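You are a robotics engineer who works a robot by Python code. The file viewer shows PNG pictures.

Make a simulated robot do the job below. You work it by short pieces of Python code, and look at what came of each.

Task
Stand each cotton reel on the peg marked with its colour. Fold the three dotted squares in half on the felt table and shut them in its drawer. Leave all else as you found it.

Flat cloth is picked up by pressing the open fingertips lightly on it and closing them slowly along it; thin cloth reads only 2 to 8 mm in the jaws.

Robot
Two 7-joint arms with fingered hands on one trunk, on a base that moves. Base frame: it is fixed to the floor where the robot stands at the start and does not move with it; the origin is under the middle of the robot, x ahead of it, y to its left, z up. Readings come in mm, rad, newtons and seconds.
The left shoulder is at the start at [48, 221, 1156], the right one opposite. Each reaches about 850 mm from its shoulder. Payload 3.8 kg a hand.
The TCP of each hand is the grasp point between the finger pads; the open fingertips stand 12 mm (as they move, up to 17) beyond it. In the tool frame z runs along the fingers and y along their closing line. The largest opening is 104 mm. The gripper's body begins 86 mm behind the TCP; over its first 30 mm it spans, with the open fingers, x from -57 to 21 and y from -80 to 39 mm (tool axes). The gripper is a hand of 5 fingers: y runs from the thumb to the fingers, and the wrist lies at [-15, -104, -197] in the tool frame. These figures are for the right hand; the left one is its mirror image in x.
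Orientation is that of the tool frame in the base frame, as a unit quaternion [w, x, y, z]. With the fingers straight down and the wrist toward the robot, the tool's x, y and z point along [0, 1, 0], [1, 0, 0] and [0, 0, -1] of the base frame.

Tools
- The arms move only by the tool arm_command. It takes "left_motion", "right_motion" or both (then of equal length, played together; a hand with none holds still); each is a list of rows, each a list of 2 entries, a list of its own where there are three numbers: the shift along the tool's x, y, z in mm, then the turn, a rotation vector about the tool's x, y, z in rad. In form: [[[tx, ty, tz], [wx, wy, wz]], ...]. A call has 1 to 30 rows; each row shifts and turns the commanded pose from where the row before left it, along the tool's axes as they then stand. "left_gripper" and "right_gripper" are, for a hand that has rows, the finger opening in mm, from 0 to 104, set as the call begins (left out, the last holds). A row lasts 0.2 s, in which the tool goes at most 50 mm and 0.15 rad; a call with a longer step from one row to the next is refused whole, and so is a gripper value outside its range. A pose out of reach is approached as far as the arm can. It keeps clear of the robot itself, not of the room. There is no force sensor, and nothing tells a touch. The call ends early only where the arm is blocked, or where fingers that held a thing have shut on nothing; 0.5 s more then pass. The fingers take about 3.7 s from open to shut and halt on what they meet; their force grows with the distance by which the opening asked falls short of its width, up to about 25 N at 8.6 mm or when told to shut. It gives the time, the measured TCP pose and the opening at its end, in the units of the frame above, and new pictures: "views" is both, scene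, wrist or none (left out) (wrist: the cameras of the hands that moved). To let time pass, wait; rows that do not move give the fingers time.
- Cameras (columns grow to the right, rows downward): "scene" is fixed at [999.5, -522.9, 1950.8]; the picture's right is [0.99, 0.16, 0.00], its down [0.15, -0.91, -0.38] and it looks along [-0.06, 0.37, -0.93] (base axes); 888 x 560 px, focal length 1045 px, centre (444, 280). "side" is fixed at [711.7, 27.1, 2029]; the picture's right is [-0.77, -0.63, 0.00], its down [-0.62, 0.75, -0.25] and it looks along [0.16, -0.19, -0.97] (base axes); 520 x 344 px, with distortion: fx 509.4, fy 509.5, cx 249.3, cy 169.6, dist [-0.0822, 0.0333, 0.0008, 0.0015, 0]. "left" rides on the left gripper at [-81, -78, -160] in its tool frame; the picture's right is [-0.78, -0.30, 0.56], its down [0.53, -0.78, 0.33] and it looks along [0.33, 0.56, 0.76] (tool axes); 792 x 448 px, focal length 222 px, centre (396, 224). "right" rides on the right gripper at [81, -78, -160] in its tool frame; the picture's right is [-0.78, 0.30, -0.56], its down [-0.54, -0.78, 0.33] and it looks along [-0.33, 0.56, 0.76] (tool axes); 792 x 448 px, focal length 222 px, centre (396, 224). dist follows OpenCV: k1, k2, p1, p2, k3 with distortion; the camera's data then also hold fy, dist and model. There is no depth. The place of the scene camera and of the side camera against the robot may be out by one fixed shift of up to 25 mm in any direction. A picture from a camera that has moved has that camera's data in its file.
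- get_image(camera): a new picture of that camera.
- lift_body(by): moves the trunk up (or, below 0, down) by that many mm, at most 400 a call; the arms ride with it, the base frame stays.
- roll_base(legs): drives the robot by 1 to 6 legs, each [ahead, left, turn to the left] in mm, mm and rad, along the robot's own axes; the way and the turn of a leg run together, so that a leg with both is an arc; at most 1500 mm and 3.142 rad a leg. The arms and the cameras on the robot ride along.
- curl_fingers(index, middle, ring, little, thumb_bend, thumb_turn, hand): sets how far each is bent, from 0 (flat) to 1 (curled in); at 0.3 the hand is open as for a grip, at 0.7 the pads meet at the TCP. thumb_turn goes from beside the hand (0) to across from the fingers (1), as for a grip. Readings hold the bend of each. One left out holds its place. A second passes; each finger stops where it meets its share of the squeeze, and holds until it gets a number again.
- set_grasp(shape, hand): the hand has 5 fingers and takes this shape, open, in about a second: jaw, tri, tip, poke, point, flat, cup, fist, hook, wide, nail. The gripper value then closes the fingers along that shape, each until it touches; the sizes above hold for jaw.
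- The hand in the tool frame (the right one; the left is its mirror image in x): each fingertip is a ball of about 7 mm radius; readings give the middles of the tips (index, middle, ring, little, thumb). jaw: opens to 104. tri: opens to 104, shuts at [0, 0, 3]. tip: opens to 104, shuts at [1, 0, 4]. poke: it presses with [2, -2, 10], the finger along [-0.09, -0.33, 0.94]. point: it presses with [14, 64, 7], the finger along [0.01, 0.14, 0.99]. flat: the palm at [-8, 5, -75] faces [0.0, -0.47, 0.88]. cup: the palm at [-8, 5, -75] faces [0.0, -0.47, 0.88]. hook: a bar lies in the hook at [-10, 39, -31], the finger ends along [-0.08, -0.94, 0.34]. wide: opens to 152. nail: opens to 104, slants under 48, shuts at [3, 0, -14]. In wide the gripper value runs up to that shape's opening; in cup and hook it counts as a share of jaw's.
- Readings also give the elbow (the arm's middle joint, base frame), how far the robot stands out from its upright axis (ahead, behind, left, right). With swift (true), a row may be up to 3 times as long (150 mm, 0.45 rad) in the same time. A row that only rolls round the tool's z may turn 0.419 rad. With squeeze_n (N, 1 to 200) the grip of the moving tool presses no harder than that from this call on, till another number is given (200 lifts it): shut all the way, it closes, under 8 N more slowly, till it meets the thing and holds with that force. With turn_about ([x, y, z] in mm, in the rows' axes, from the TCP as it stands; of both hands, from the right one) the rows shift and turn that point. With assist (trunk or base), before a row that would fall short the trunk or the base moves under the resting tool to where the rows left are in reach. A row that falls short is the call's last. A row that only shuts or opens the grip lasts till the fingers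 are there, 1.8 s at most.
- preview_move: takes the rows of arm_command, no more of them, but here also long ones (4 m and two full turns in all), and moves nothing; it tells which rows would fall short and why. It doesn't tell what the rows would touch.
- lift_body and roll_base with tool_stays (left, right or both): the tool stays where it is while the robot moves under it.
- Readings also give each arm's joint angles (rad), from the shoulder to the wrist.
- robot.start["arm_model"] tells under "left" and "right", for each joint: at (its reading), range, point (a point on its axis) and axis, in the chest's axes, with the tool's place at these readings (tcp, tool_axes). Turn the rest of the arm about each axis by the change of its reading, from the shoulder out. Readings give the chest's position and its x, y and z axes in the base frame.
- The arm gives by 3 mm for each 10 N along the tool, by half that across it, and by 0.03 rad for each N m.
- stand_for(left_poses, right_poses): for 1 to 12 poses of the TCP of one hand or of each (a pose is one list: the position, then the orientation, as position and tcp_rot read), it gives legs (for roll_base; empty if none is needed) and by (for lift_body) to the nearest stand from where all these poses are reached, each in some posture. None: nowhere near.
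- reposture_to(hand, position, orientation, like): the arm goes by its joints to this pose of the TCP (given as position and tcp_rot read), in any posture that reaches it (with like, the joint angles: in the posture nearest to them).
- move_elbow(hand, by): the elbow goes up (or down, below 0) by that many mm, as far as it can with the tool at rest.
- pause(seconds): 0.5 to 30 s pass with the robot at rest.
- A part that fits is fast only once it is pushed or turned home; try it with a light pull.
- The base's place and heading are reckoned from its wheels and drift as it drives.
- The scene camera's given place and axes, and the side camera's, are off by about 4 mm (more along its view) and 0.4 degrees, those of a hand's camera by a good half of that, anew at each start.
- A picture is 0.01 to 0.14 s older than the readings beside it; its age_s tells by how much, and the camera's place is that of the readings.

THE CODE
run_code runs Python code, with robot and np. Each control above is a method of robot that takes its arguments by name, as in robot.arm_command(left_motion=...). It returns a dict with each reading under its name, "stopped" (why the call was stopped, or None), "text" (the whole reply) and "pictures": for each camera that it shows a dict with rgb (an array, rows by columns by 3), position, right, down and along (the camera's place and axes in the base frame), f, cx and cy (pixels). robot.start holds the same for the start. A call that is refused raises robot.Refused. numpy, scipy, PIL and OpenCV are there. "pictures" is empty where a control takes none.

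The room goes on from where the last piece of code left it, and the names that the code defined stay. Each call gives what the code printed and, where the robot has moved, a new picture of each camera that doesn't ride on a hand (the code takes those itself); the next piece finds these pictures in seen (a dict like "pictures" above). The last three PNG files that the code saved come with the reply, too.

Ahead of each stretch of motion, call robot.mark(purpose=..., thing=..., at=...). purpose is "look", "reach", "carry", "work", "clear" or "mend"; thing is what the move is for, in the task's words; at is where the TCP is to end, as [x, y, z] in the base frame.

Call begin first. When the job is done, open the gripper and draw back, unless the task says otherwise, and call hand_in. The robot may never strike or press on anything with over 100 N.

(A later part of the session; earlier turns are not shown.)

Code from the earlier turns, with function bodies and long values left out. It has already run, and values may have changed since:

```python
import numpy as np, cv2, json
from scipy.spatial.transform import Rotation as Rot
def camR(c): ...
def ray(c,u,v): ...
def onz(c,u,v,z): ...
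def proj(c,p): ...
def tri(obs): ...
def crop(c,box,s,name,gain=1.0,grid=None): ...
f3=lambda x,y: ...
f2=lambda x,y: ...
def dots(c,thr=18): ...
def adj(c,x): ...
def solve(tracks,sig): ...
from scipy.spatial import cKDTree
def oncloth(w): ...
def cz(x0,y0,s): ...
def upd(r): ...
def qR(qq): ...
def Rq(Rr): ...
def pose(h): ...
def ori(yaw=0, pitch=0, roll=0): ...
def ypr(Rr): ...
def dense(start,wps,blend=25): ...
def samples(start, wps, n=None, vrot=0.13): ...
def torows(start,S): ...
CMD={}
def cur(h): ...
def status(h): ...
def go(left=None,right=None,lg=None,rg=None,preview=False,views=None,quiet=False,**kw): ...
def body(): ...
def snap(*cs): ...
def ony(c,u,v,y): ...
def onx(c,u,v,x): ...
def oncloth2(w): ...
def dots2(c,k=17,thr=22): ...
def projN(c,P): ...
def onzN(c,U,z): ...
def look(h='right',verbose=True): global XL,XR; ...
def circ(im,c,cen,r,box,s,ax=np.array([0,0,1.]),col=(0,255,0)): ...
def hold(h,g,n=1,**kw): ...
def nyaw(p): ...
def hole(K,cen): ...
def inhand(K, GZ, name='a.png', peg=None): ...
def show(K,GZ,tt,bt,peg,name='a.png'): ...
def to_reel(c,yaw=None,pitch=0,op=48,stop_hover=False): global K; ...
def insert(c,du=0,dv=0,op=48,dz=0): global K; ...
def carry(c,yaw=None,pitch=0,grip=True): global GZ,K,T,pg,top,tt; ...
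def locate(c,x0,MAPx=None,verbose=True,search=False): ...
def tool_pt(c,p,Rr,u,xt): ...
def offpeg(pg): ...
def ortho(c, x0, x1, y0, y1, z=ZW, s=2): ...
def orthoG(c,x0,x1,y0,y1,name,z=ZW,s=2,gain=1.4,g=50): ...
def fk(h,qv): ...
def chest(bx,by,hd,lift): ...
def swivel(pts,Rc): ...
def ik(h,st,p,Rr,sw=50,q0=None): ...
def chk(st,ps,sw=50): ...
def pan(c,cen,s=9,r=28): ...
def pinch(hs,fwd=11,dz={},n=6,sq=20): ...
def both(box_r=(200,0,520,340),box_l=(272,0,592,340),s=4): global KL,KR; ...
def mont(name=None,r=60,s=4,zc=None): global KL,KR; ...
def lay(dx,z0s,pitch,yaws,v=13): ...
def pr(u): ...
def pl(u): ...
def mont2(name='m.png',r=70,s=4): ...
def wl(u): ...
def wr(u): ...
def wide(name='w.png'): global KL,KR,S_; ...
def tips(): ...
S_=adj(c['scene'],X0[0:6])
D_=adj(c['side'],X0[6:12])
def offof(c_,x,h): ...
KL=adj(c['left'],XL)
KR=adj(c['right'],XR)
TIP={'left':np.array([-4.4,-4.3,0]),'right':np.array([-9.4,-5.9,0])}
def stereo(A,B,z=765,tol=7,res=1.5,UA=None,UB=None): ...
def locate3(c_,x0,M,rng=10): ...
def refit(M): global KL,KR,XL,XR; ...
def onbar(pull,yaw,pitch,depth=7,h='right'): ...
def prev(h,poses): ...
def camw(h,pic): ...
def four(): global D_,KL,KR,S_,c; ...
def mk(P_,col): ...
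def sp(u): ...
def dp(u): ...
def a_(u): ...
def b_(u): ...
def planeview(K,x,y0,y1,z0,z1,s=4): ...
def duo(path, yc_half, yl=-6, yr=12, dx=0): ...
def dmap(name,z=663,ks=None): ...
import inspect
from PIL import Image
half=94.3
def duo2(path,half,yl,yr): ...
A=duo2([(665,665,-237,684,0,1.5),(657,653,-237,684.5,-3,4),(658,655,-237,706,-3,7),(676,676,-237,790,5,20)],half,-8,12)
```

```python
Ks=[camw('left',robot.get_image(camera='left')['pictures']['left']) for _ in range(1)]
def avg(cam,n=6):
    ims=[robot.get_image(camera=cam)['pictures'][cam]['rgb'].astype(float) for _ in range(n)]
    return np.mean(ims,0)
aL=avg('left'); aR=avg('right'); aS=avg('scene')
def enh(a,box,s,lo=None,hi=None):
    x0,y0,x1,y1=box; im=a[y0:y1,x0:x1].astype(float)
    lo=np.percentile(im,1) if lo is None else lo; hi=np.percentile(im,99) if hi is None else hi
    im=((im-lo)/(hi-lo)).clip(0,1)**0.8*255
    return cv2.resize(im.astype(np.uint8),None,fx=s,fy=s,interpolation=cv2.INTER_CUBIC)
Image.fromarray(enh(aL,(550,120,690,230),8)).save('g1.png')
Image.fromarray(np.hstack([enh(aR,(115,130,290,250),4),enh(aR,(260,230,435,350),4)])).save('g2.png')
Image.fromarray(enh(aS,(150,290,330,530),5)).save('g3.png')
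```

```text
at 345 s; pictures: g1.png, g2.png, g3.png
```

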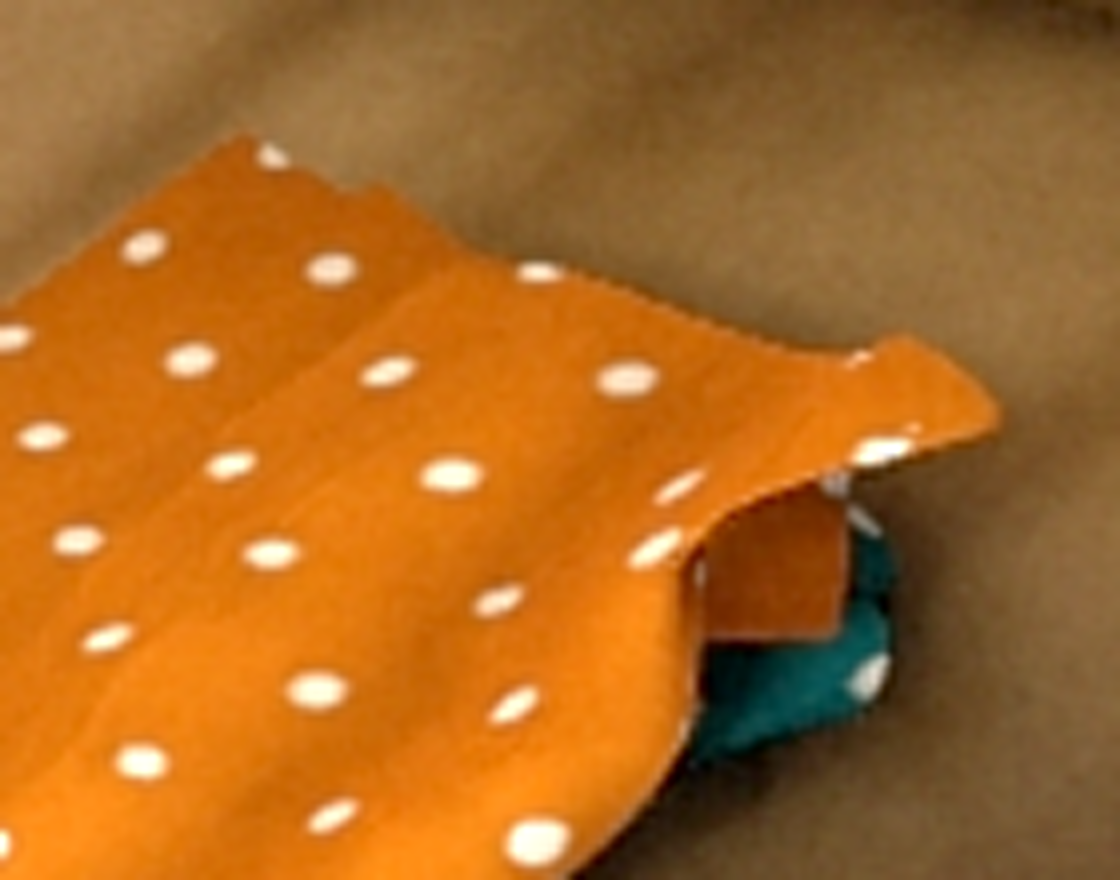

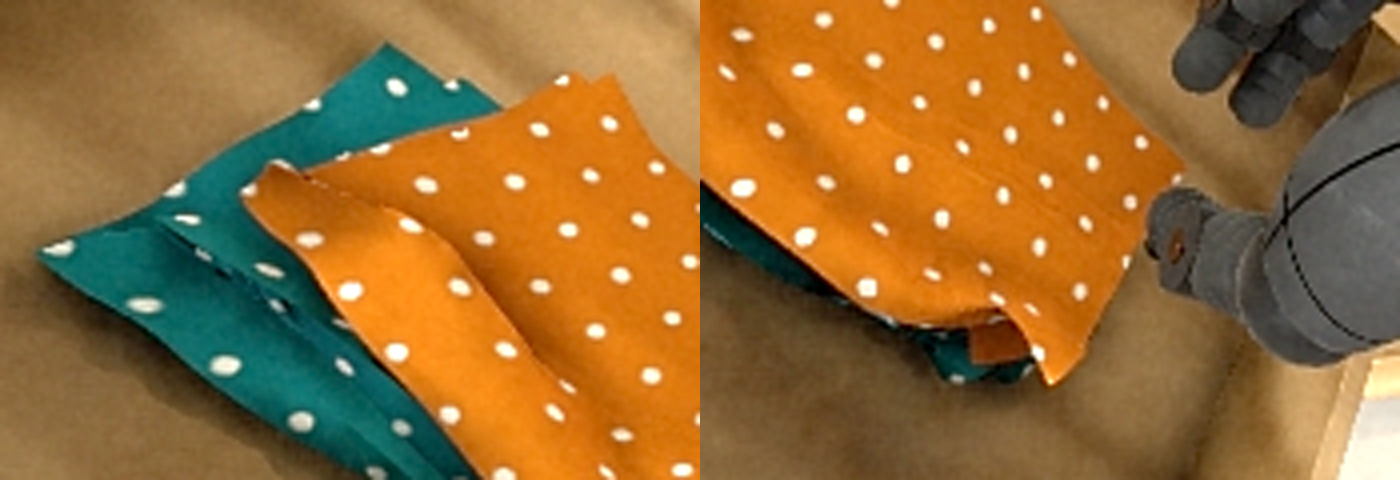

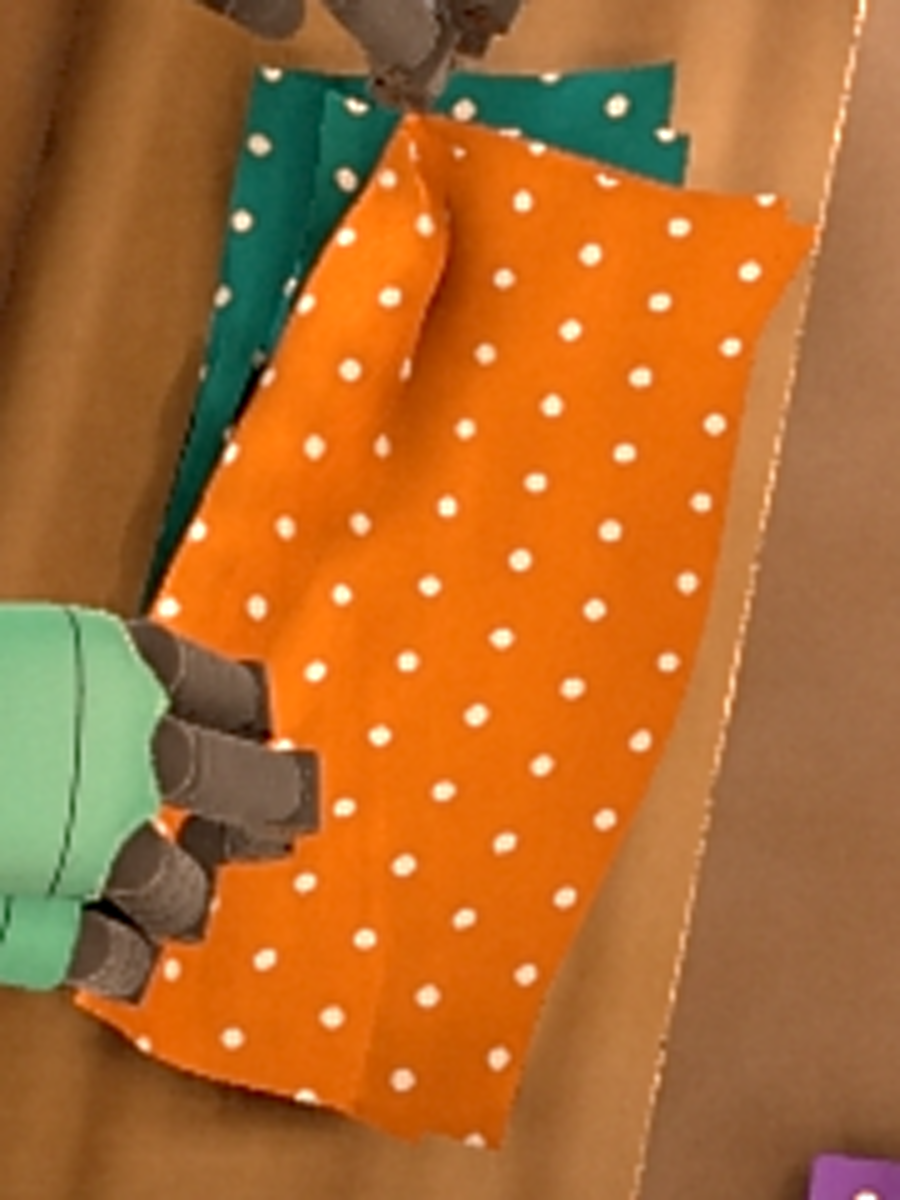

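```python
ps=[('pinch','left',(862,-398,771),-14),('pinch','right',(868,-583,772),-3),('lift','left',(855,-390,920),(-14,10)),('lift','right',(860,-575,920),(-3,10)),
    ('lay','left',(660,-150,690),-8),('lay','right',(662,-335,690),10)]
for st in [(275,-107,np.radians(-16)),(285,-125,np.radians(-16)),(280,-130,np.radians(-20))]:
    try: chk(st,ps)
    except Exception as e: print(e)
for z in (400,500,600,700,800): print(z,onz(S_,123,250,z).round(),onz(S_,60,160,z).round())
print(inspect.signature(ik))
Image.fromarray(np.hstack([enh(aS,(0,100,200,560),2.5),cv2.resize(enh(avg('side'),(270,160,480,344),5),(1312,1150))])).save('h1.png')
```

```text
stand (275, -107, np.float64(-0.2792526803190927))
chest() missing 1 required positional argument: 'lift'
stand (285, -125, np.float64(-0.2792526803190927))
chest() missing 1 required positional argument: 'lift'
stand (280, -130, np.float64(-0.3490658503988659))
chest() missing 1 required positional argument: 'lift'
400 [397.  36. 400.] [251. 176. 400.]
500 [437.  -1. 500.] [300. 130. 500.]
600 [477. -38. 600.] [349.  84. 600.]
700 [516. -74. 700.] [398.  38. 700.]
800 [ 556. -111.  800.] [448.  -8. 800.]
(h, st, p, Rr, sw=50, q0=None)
at 345 s; pictures: h1.png
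```

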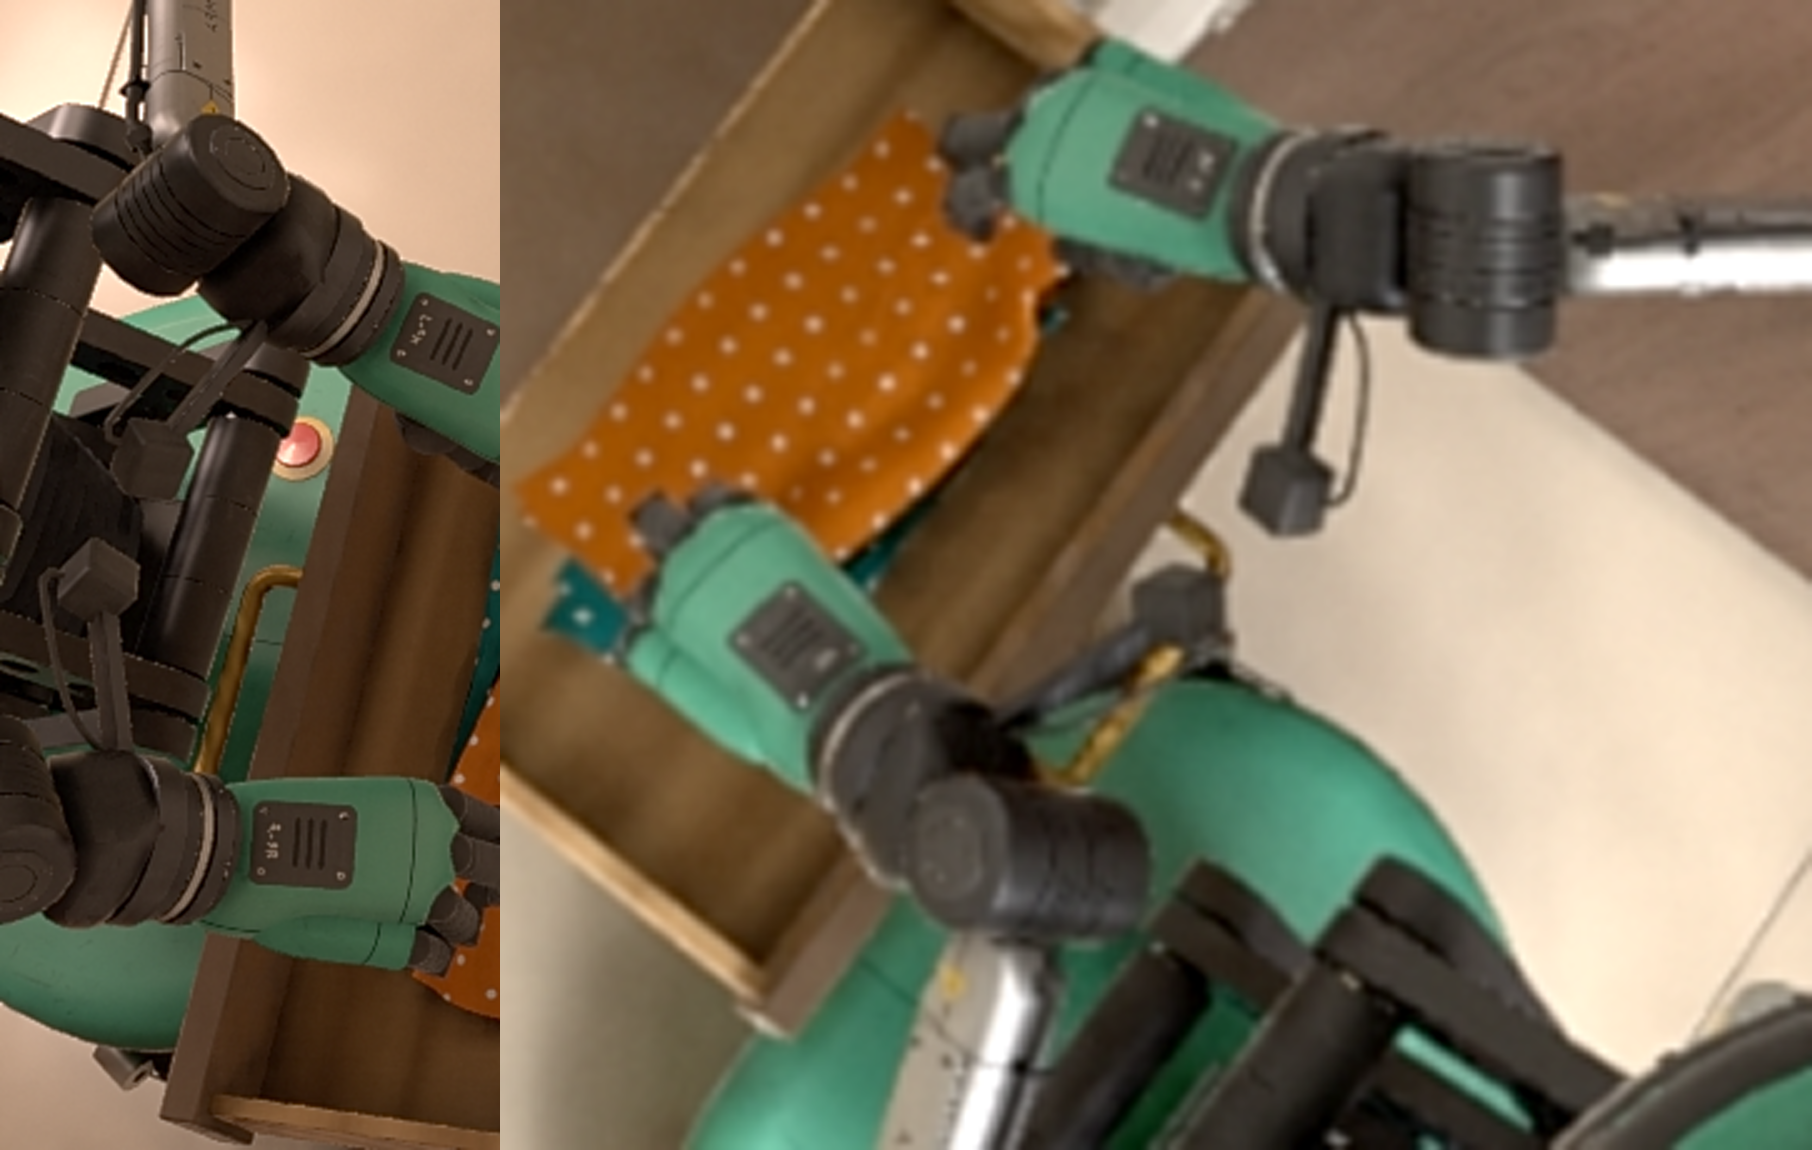

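```python
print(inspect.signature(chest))
for st in [(275,-107,np.radians(-16),20),(300,-120,np.radians(-16),20),(295,-130,np.radians(-20),20)]:
    chk(st,ps)
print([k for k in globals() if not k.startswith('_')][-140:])
```

```text
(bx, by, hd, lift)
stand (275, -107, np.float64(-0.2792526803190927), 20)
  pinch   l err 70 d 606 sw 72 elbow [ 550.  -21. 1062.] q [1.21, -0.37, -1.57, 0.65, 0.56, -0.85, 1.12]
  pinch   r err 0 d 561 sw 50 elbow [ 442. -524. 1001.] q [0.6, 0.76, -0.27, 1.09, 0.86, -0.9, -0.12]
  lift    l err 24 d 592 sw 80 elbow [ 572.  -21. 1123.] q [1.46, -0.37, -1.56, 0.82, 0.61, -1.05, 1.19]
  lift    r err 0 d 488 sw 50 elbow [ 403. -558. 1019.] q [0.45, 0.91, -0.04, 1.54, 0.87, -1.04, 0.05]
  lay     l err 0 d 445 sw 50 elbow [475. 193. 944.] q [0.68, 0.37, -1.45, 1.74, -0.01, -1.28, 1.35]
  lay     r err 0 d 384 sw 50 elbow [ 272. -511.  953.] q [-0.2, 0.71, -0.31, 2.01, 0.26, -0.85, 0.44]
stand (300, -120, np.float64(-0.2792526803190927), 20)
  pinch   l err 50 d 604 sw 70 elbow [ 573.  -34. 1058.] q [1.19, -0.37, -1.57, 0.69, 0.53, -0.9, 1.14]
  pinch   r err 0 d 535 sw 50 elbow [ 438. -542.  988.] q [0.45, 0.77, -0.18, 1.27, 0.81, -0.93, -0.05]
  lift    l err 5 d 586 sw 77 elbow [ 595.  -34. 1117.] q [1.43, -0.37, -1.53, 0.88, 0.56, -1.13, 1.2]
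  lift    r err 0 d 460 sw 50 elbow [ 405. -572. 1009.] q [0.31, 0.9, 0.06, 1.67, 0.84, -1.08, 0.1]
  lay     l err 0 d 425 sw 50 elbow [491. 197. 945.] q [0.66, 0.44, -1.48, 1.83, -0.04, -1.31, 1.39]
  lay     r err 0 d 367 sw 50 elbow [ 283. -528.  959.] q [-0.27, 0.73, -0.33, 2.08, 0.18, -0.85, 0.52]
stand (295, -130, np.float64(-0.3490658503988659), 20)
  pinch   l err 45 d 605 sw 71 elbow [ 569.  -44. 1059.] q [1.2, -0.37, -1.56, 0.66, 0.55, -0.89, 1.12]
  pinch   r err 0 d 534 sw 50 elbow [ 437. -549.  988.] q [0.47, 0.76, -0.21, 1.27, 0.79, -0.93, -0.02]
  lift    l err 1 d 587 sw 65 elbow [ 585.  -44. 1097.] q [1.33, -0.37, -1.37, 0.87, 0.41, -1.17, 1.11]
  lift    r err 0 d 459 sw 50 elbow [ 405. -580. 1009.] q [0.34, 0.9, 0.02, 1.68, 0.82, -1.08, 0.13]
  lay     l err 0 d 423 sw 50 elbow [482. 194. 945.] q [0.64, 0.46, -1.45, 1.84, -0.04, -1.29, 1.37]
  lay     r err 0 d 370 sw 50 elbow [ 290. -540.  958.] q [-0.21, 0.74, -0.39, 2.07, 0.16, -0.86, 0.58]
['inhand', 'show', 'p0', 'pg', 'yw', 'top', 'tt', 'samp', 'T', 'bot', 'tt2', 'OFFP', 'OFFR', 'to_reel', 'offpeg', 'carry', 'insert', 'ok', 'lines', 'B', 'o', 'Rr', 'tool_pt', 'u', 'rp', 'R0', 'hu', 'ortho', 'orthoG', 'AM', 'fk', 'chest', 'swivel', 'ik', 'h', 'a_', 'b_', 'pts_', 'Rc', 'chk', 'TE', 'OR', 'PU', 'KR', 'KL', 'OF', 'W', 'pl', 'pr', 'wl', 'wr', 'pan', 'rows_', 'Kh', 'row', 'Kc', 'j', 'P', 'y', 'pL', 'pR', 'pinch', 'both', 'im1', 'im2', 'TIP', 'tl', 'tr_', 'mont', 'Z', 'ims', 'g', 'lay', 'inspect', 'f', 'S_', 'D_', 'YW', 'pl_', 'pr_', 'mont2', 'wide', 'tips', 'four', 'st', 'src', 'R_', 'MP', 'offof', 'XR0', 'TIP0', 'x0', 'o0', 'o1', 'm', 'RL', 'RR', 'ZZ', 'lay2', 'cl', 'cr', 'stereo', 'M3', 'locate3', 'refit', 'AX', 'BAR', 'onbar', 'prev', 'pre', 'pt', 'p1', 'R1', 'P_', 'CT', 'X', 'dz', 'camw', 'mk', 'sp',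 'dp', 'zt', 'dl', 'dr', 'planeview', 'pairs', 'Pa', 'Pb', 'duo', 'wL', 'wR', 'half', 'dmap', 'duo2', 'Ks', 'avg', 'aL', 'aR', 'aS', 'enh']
at 345 s; pictures: none, as the robot has not moved
```

```python
def q_(R): 
    x,y,z,w=R.as_quat(); return [w,x,y,z]
def P7(p,R): return [float(v) for v in list(p)+q_(R)]
for yl in (-14,-25):
    try:
        r=robot.stand_for(left_poses=[P7((862,-398,771),ori(yl)),P7((855,-390,920),ori(yl,10)),P7((660,-150,690),ori(-8))],right_poses=[P7((868,-583,772),ori(-3)),P7((860,-575,920),ori(-3,10)),P7((662,-335,690),ori(10))])
        print(yl,r['text'][:400])
    except Exception as e: print(e)
for st in [(310,-140,-18,20),(310,-140,-18,-30),(320,-150,-22,0),(320,-170,-18,0),(320,-140,-25,0)]:
    s=(st[0],st[1],np.radians(st[2]),st[3]); out=[]
    for o in [(-14,0,0),(-14,0,-5),(-22,0,0),(-22,8,-5),(-30,0,0)]:
        r=ik('left',s,(862,-398,771),ori(*o),50); out.append((o,round(r['err']),round(r['d']),round(r['sw'])))
    rr=[ik('right',s,p,ori(*o),50) for p,o in [((868,-583,772),(-3,0)),((860,-575,920),(-3,10)),((780,-335,890),(8,8)),((662,-335,690),(10,0))]]
    print(st,out,'R elbow y',[round(r['elbow'][1]) for r in rr],[round(r['err']) for r in rr])
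```

```text
-14 legs: [[0.0, -150.0, 0.0]]
by: -100.0
-25 legs: [[0.0, -150.0, 0.0]]
by: -100.0
(310, -140, -18, 20) [((-14, 0, 0), 31, 604, 70), ((-14, 0, -5), 22, 606, 70), ((-22, 0, 0), 25, 606, 71), ((-22, 8, -5), 3, 607, 65), ((-30, 0, 0), 20, 609, 71)] R elbow y [-561, -590, -566, -553] [0, 0, 0, 0]
(310, -140, -18, -30) [((-14, 0, 0), 12, 595, 73), ((-14, 0, -5), 2, 597, 68), ((-22, 0, 0), 5, 597, 71), ((-22, 8, -5), 0, 578, 50), ((-30, 0, 0), 1, 599, 61)] R elbow y [-576, -603, -573, -566] [0, 0, 0, 0]
(320, -150, -22, 0) [((-14, 0, 0), 11, 600, 70), ((-14, 0, -5), 2, 602, 64), ((-22, 0, 0), 4, 602, 68), ((-22, 8, -5), 0, 584, 50), ((-30, 0, 0), 0, 604, 57)] R elbow y [-577, -604, -579, -573] [0, 0, 0, 0]
(320, -170, -18, 0) [((-14, 0, 0), 0, 598, 50), ((-14, 0, -5), 0, 590, 50), ((-22, 0, 0), 0, 593, 50), ((-22, 8, -5), 0, 571, 50), ((-30, 0, 0), 0, 591, 50)] R elbow y [-595, -622, -594, -598] [0, 0, 0, 0]
(320, -140, -25, 0) [((-14, 0, 0), 18, 599, 71), ((-14, 0, -5), 8, 601, 70), ((-22, 0, 0), 11, 601, 71), ((-22, 8, -5), 0, 590, 50), ((-30, 0, 0), 6, 604, 70)] R elbow y [-568, -596, -571, -560] [0, 0, 0, 0]
at 345 s; pictures: scene, side
```

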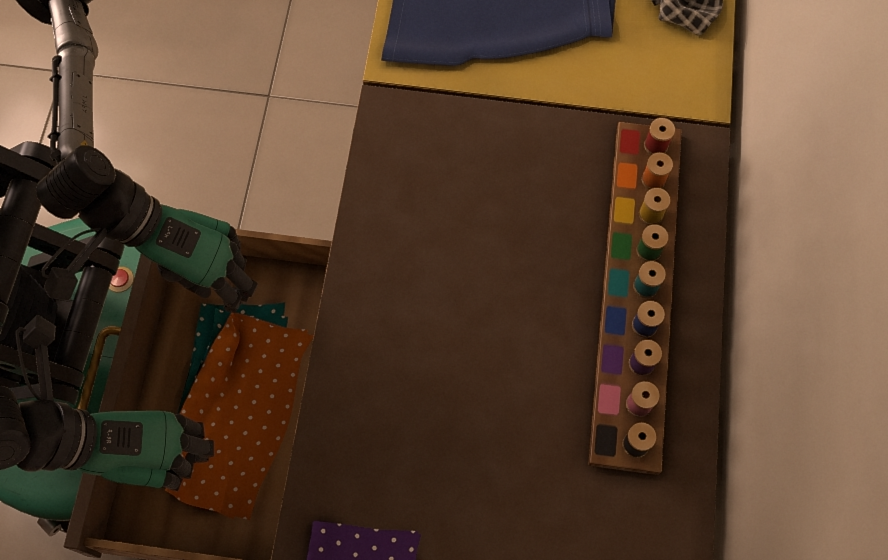

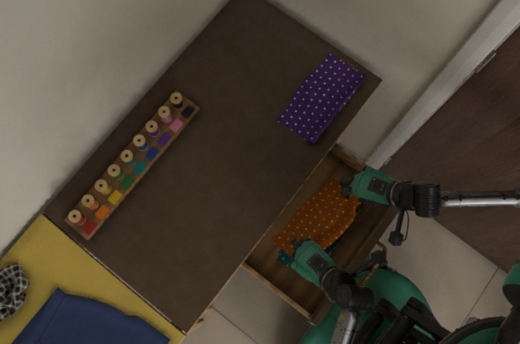

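```python
print(chest(275,-107,-16,20))
for st in [(275,-107,-16,20),(290,-120,-16,20),(290,-125,-20,20),(280,-120,-24,20)]:
    out=[]
    for o in [(-14,0,0),(-14,0,-4),(-22,0,0)]:
        r=ik('left',st,(862,-398,771),ori(*o),50); out.append((o,round(r['err']),round(r['d']),round(r['sw'])))
    rr=[ik('right',st,p,ori(*o),50) for p,o in [((868,-583,772),(-3,0)),((860,-575,920),(-3,10)),((780,-335,890),(8,8)),((662,-335,690),(10,0))]]
    print(st,out,'R elbow y',[round(r['elbow'][1]) for r in rr],[round(r['err']) for r in rr])
chk((290,-122,-18,20),ps+[('high','left',(780,-150,890),(-8,8)),('high','right',(780,-335,890),(8,8)),('out','left',(676,-150,790),(-8,5)),('out','right',(676,-335,790),(10,5))]+[('bar%d'%pl,h,onbar(pl,yw,pt)[0],(yw,pt)) for h in('right',) for pl,yw,pt in[(256,8,30),(150,5,36),(0,1.5,57)]])
print(ik('right',(275,-107,0,20),*pose('right'),50))
```

```text
(array([ 276.4, -107.4, 1182.5]), array([[ 1. ,  0.3,  0.1],
       [-0.3,  1. , -0. ],
       [-0.1,  0. ,  1. ]]))
(275, -107, -16, 20) [((-14, 0, 0), 10, 621, 67), ((-14, 0, -4), 4, 622, 59), ((-22, 0, 0), 5, 622, 61)] R elbow y [-490, -545, -520, -507] [0, 0, 0, 0]
(290, -120, -16, 20) [((-14, 0, 0), 0, 614, 50), ((-14, 0, -4), 0, 607, 50), ((-22, 0, 0), 0, 609, 50)] R elbow y [-517, -561, -533, -523] [0, 0, 0, 0]
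(290, -125, -20, 20) [((-14, 0, 0), 0, 597, 50), ((-14, 0, -4), 0, 590, 50), ((-22, 0, 0), 0, 592, 50)] R elbow y [-508, -559, -531, -522] [0, 0, 0, 0]
(280, -120, -24, 20) [((-14, 0, 0), 0, 593, 50), ((-14, 0, -4), 0, 586, 50), ((-22, 0, 0), 0, 587, 50)] R elbow y [-457, -541, -517, -510] [5, 0, 0, 0]
stand (290, -122, -18, 20)
  pinch   l err 0 d 606 sw 50 elbow [ 601.  -80. 1037.] q [1.1, -0.2, -1.14, 0.66, 0.25, -1.04, 1.06]
  pinch   r err 0 d 598 sw 50 elbow [ 449. -512. 1028.] q [1.02, 0.42, -0.74, 0.76, 0.92, -0.81, -0.18]
  lift    l err 0 d 538 sw 50 elbow [ 634.  -31. 1041.] q [1.14, -0.01, -1.08, 1.25, 0.16, -1.41, 1.09]
  lift    r err 0 d 526 sw 50 elbow [ 400. -560. 1035.] q [0.95, 0.64, -0.61, 1.32, 0.85, -1.0, 0.06]
  lay     l err 0 d 387 sw 50 elbow [535. 201. 952.] q [0.45, 0.68, -1.27, 2.0, -0.12, -1.37, 1.51]
  lay     r err 0 d 420 sw 50 elbow [ 277. -522.  945.] q [0.32, 0.67, -0.88, 1.86, 0.3, -0.88, 0.49]
  high    l err 0 d 337 sw 50 elbow [577. 190. 977.] q [0.61, 0.67, -0.83, 2.19, 0.14, -1.61, 1.11]
  high    r err 0 d 407 sw 50 elbow [ 380. -532.  986.] q [0.75, 0.58, -0.82, 1.91, 0.53, -1.18, 0.49]
  out     l err 0 d 322 sw 50 elbow [549. 211. 967.] q [0.5, 0.73, -1.17, 2.25, -0.08, -1.57, 1.42]
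  out     r err 0 d 361 sw 50 elbow [ 278. -540.  960.] q [0.35, 0.74, -0.77, 2.1, 0.37, -1.03, 0.5]
  bar256  r err 0 d 384 sw 49 elbow [ 242. -561.  981.] q [0.36, 0.91, -1.66, 2.01, -1.18, -0.97, 1.88]
  bar150  r err 0 d 434 sw 50 elbow [ 265. -522.  944.] q [0.33, 0.7, -1.4, 1.79, -1.18, -0.83, 1.87]
  bar0    r err 0 d 564 sw 50 elbow [ 357. -427.  913.] q [0.49, 0.26, -1.33, 1.07, 1.42, 0.91, -0.7]
{'err': np.float64(3.6355038960114813e-13), 'q': array([-0.2,  0.8, -0.2,  2.3,  0.4, -1. ,  0.4]), 'elbow': array([ 276.3, -527.1,  966.6]), 'sw': np.float64(50.000000000000206), 'd': np.float64(322.1678825881466)}
at 345 s; pictures: none, as the robot has not moved
```

```python
robot.mark(purpose='reach',thing='purple dotted square',at=[858,-490,800])
def pre_turn(p,yaw,st=(295,-128,-18),now=(274.9,-107,-0.23)):
    Ra=Rot.from_euler('z',now[2]-st[2],degrees=True)
    return np.r_[now[0],now[1],0]+Ra.apply(np.array(p,float)-[st[0],st[1],0]),yaw+now[2]-st[2]
pl,yl=pre_turn((838,-370,850),-14); pr,yr=pre_turn((843,-555,850),-2); print(pl,yl,pr,yr)
A=dict(left=[((745,-152,830),ori(-4,4),28),(pl,ori(yl,2,-2),28)],right=[((765,-334,832),ori(13,4),34),(pr,ori(yr,2),34)])
go(**A,lg=34,rg=34,preview=True,quiet=True)
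Rr=ori(-14,0,-4); print('roll check',Rr.apply([[81*-1,-78,-160]]),ori(-14).apply([[-81,-78,-160]]))
for nm,(a,b) in dict(now=(pose('left'),pose('right')),end=((pl,ori(yl,2,-2)),(pr,ori(yr,2)))).items():
    print(nm,np.linalg.norm(a[0]+a[1].apply([-81,-78,-160])-b[0]-b[1].apply([81,-78,-160])))
```

```text
[ 865.9 -171.7  850. ] 3.7699999999999996 [ 927.1 -346.4  850. ] 15.77
8 rows; every row is in reach
left fingertips at the last pose, as now bent (base frame): [[884.0, -179.0, 847.0], [883.0, -162.0, 846.0], [856.0, -145.0, 904.0], [854.0, -134.0, 910.0], [848.0, -173.0, 846.0]]
right fingertips at the last pose, as now bent (base frame): [[941.0, -333.0, 846.0], [947.0, -349.0, 846.0], [925.0, -372.0, 904.0], [928.0, -385.0, 911.0], [910.0, -351.0, 846.0]]
roll check [[-92.5 -48.7 165.3]] [[-95.3 -59.7 160. ]]
now 55.86512141187264
end 53.82460254948782
at 345 s; pictures: scene, side
```

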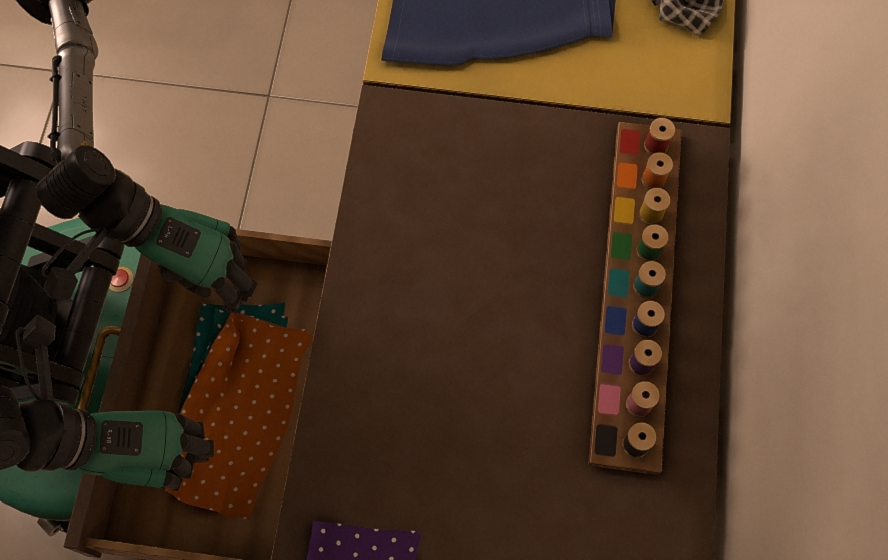

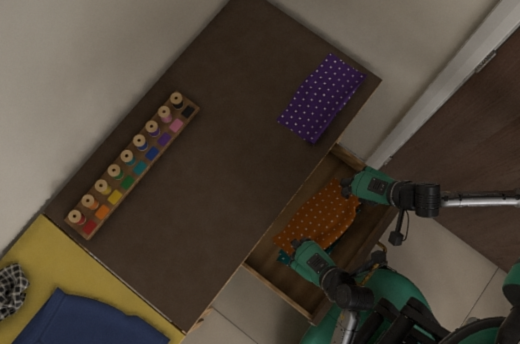

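```python
A=dict(left=[((745,-151,830),ori(-6,4),28),(pl,ori(yl,2,-2),28)],right=[((765,-335,832),ori(13,4),34),(pr,ori(yr,2),34)])
go(**A,lg=34,rg=34)
four()
# purple's dots in the world, from the side camera and the right hand camera
UD=dots2(D_,k=9,thr=14); WD=onzN(D_,UD,766); m=(WD[:,0]>872)&(WD[:,0]<972)&(WD[:,1]<-370)&(WD[:,1]>-630); MD=WD[m]; print(len(MD))
for nm,K in(('R',KR),('L',KL)):
    W=onzN(K,dots2(K),766); d,i=cKDTree(W).query(MD); ok=d<7; print(nm,ok.sum(),(W[i[ok]]-MD[ok]).mean(0),(W[i[ok]]-MD[ok]).std(0))
Image.fromarray(np.vstack([orthoG(K,810,990,-660,-350,None,s=2.6,g=20,z=766,gain=1.9) for K in(D_,KR,KL)])).save('i1.png')
body()
```

```text
left: [ 866.5 -171.6  849.4] ypr [ 3.5  1.7 -2.2] gap 33.3 elbow [536.   83.1 982.9] q [0.899, -0.031, -0.873, 1.288, 0.058, -1.389, 0.935] err [ 0.6  0.1 -0.6]
right: [ 928.4 -346.   849.5] ypr [15.8  1.9 -0. ] gap 35.4 elbow [ 506.8 -466.9 1004. ] q [0.859, 0.555, -0.564, 1.297, 0.761, -1.077, 0.028] err [ 1.3  0.4 -0.5]
37
R 31 [0.1 0.1 0. ] [0.5 0.5 0. ]
L 9 [-1.1  0.6  0. ] [0.7 0.3 0. ]
{'time_s': 346.7, 'robot x, y, heading': [274.9, -107.0, -0.004], 'stands out': [720.0, 390.0, 330.0, 440.0], 'chest position': [276.7, -104.9, 1179.5], 'chest axes': [[0.9937, -0.0037, -0.1119], [0.0037, 1.0, -0.0001], [0.1119, -0.0003, 0.9937]], 'trunk travel left (down, up)': [-251.0, 205.0]}
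at 347 s; pictures: scene, side, i1.png
```

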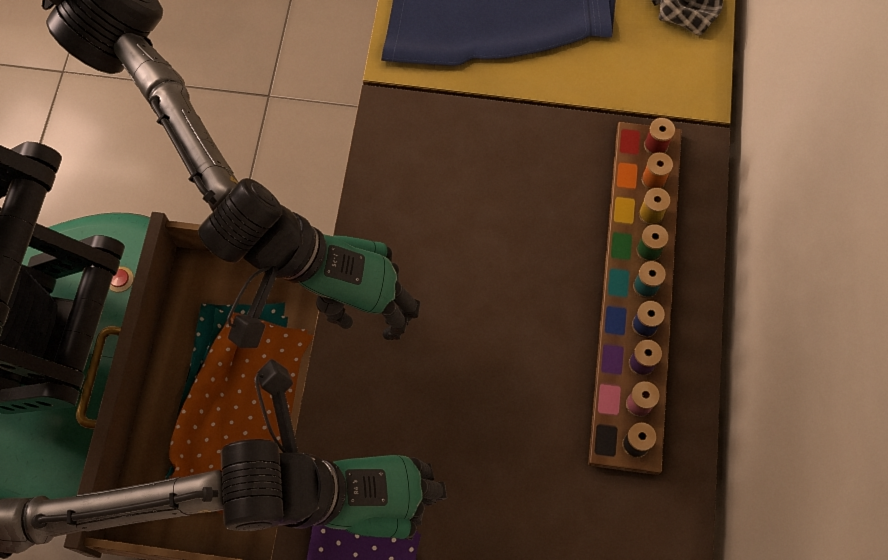

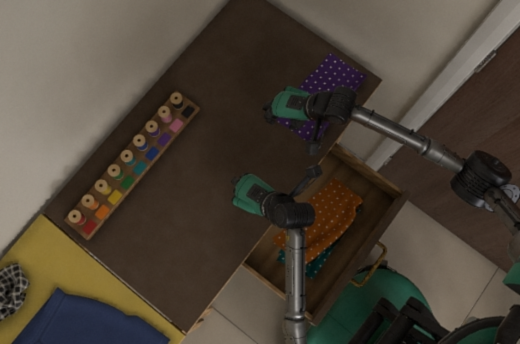

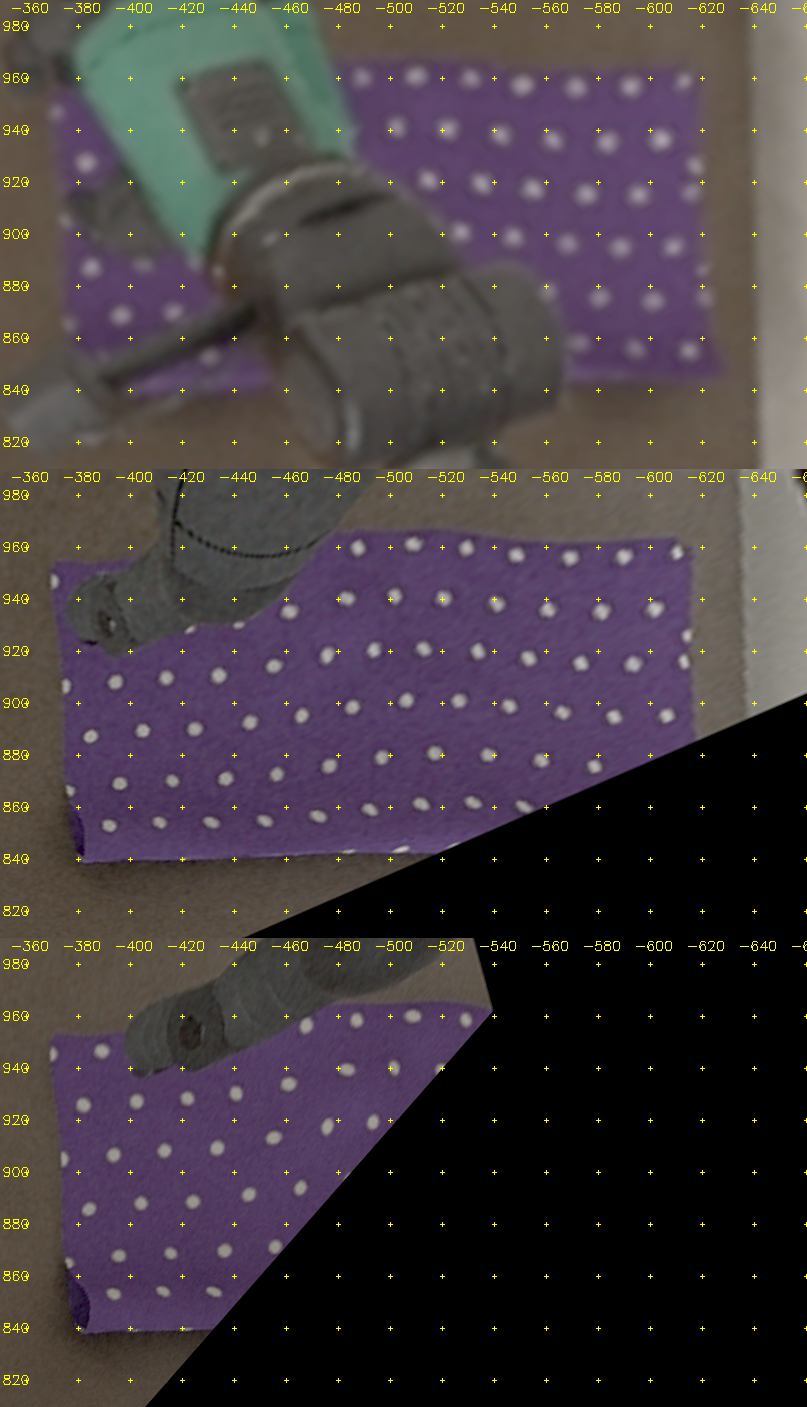

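```python
W=onzN(KR,dots2(KR),766); m=(W[:,0]>868)&(W[:,0]<968)&(W[:,1]<-378)&(W[:,1]>-612); MR=W[m]
WL_=onzN(KL,dots2(KL),766); m=(WL_[:,0]>868)&(WL_[:,0]<968)&(WL_[:,1]<-378)&(WL_[:,1]>-612); WL_=WL_[m]+[1.1,-.6,0]
MR=np.vstack([MR,WL_[cKDTree(MR).query(WL_)[0]>6]]); print(len(MR))
MO=np.array([p for p in onzN(S_,dots2(S_),666) if 695<p[0]<765 and -370<p[1]<-138]); print(len(MO))
robot.mark(purpose='reach',thing='purple dotted square',at=[843,-555,850])
r=upd(robot.roll_base(legs=[[23.0,-17.6,float(np.radians(-17.8))]])); print(r['stopped']); CMD.clear()
body(); print(status('left')); print(status('right'))
four(); M3=np.vstack([MR,MO]); refit(M3)
Image.fromarray(np.vstack([orthoG(K,800,990,-670,-340,None,s=2.6,g=20,z=766,gain=1.9) for K in(D_,KR,KL)])).save('j1.png')
Image.fromarray(np.vstack([crop(KL,(200,20,792,448),2,None,gain=1.7),crop(KR,(0,20,592,448),2,None,gain=1.7)])).save('j2.png')
```

```text
54
45
None
{'time_s': 348.2, 'robot x, y, heading': [293.4, -127.4, -0.314], 'stands out': [720.0, 360.0, 350.0, 440.0], 'chest position': [296.6, -125.6, 1179.7], 'chest axes': [[0.9455, -0.3062, -0.1111], [0.3081, 0.9514, -0.0008], [0.1059, -0.0335, 0.9938]], 'trunk travel left (down, up)': [-252.0, 205.0]}
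left: [ 838.1 -369.1  850. ] ypr [-14.2   2.   -2.3] gap 33.3 elbow [600.9 -26.  983. ] q [0.897, -0.03, -0.874, 1.29, 0.056, -1.388, 0.935]
right: [ 843.3 -553.6  850.3] ypr [-1.9  2.3 -0.1] gap 35.4 elbow [ 404.8 -542.1 1003.9] q [0.853, 0.557, -0.564, 1.302, 0.757, -1.073, 0.031]
n 63 rms 0.34 shift [ 0.5  1.4 -2.3] rot [-0.19, -0.2, -0.45]
left d [-0.6 -2.8  0.5] TIP [-2.3  0.9  0. ]
n 49 rms 0.35 shift [-7.4 -3.3  5.6] rot [-0.06, 0.06, -0.87]
right d [-4.6 -1.5  0.3] TIP [-7.6 -2.1  0. ]
at 348 s; pictures: scene, side, j1.png, j2.png
```

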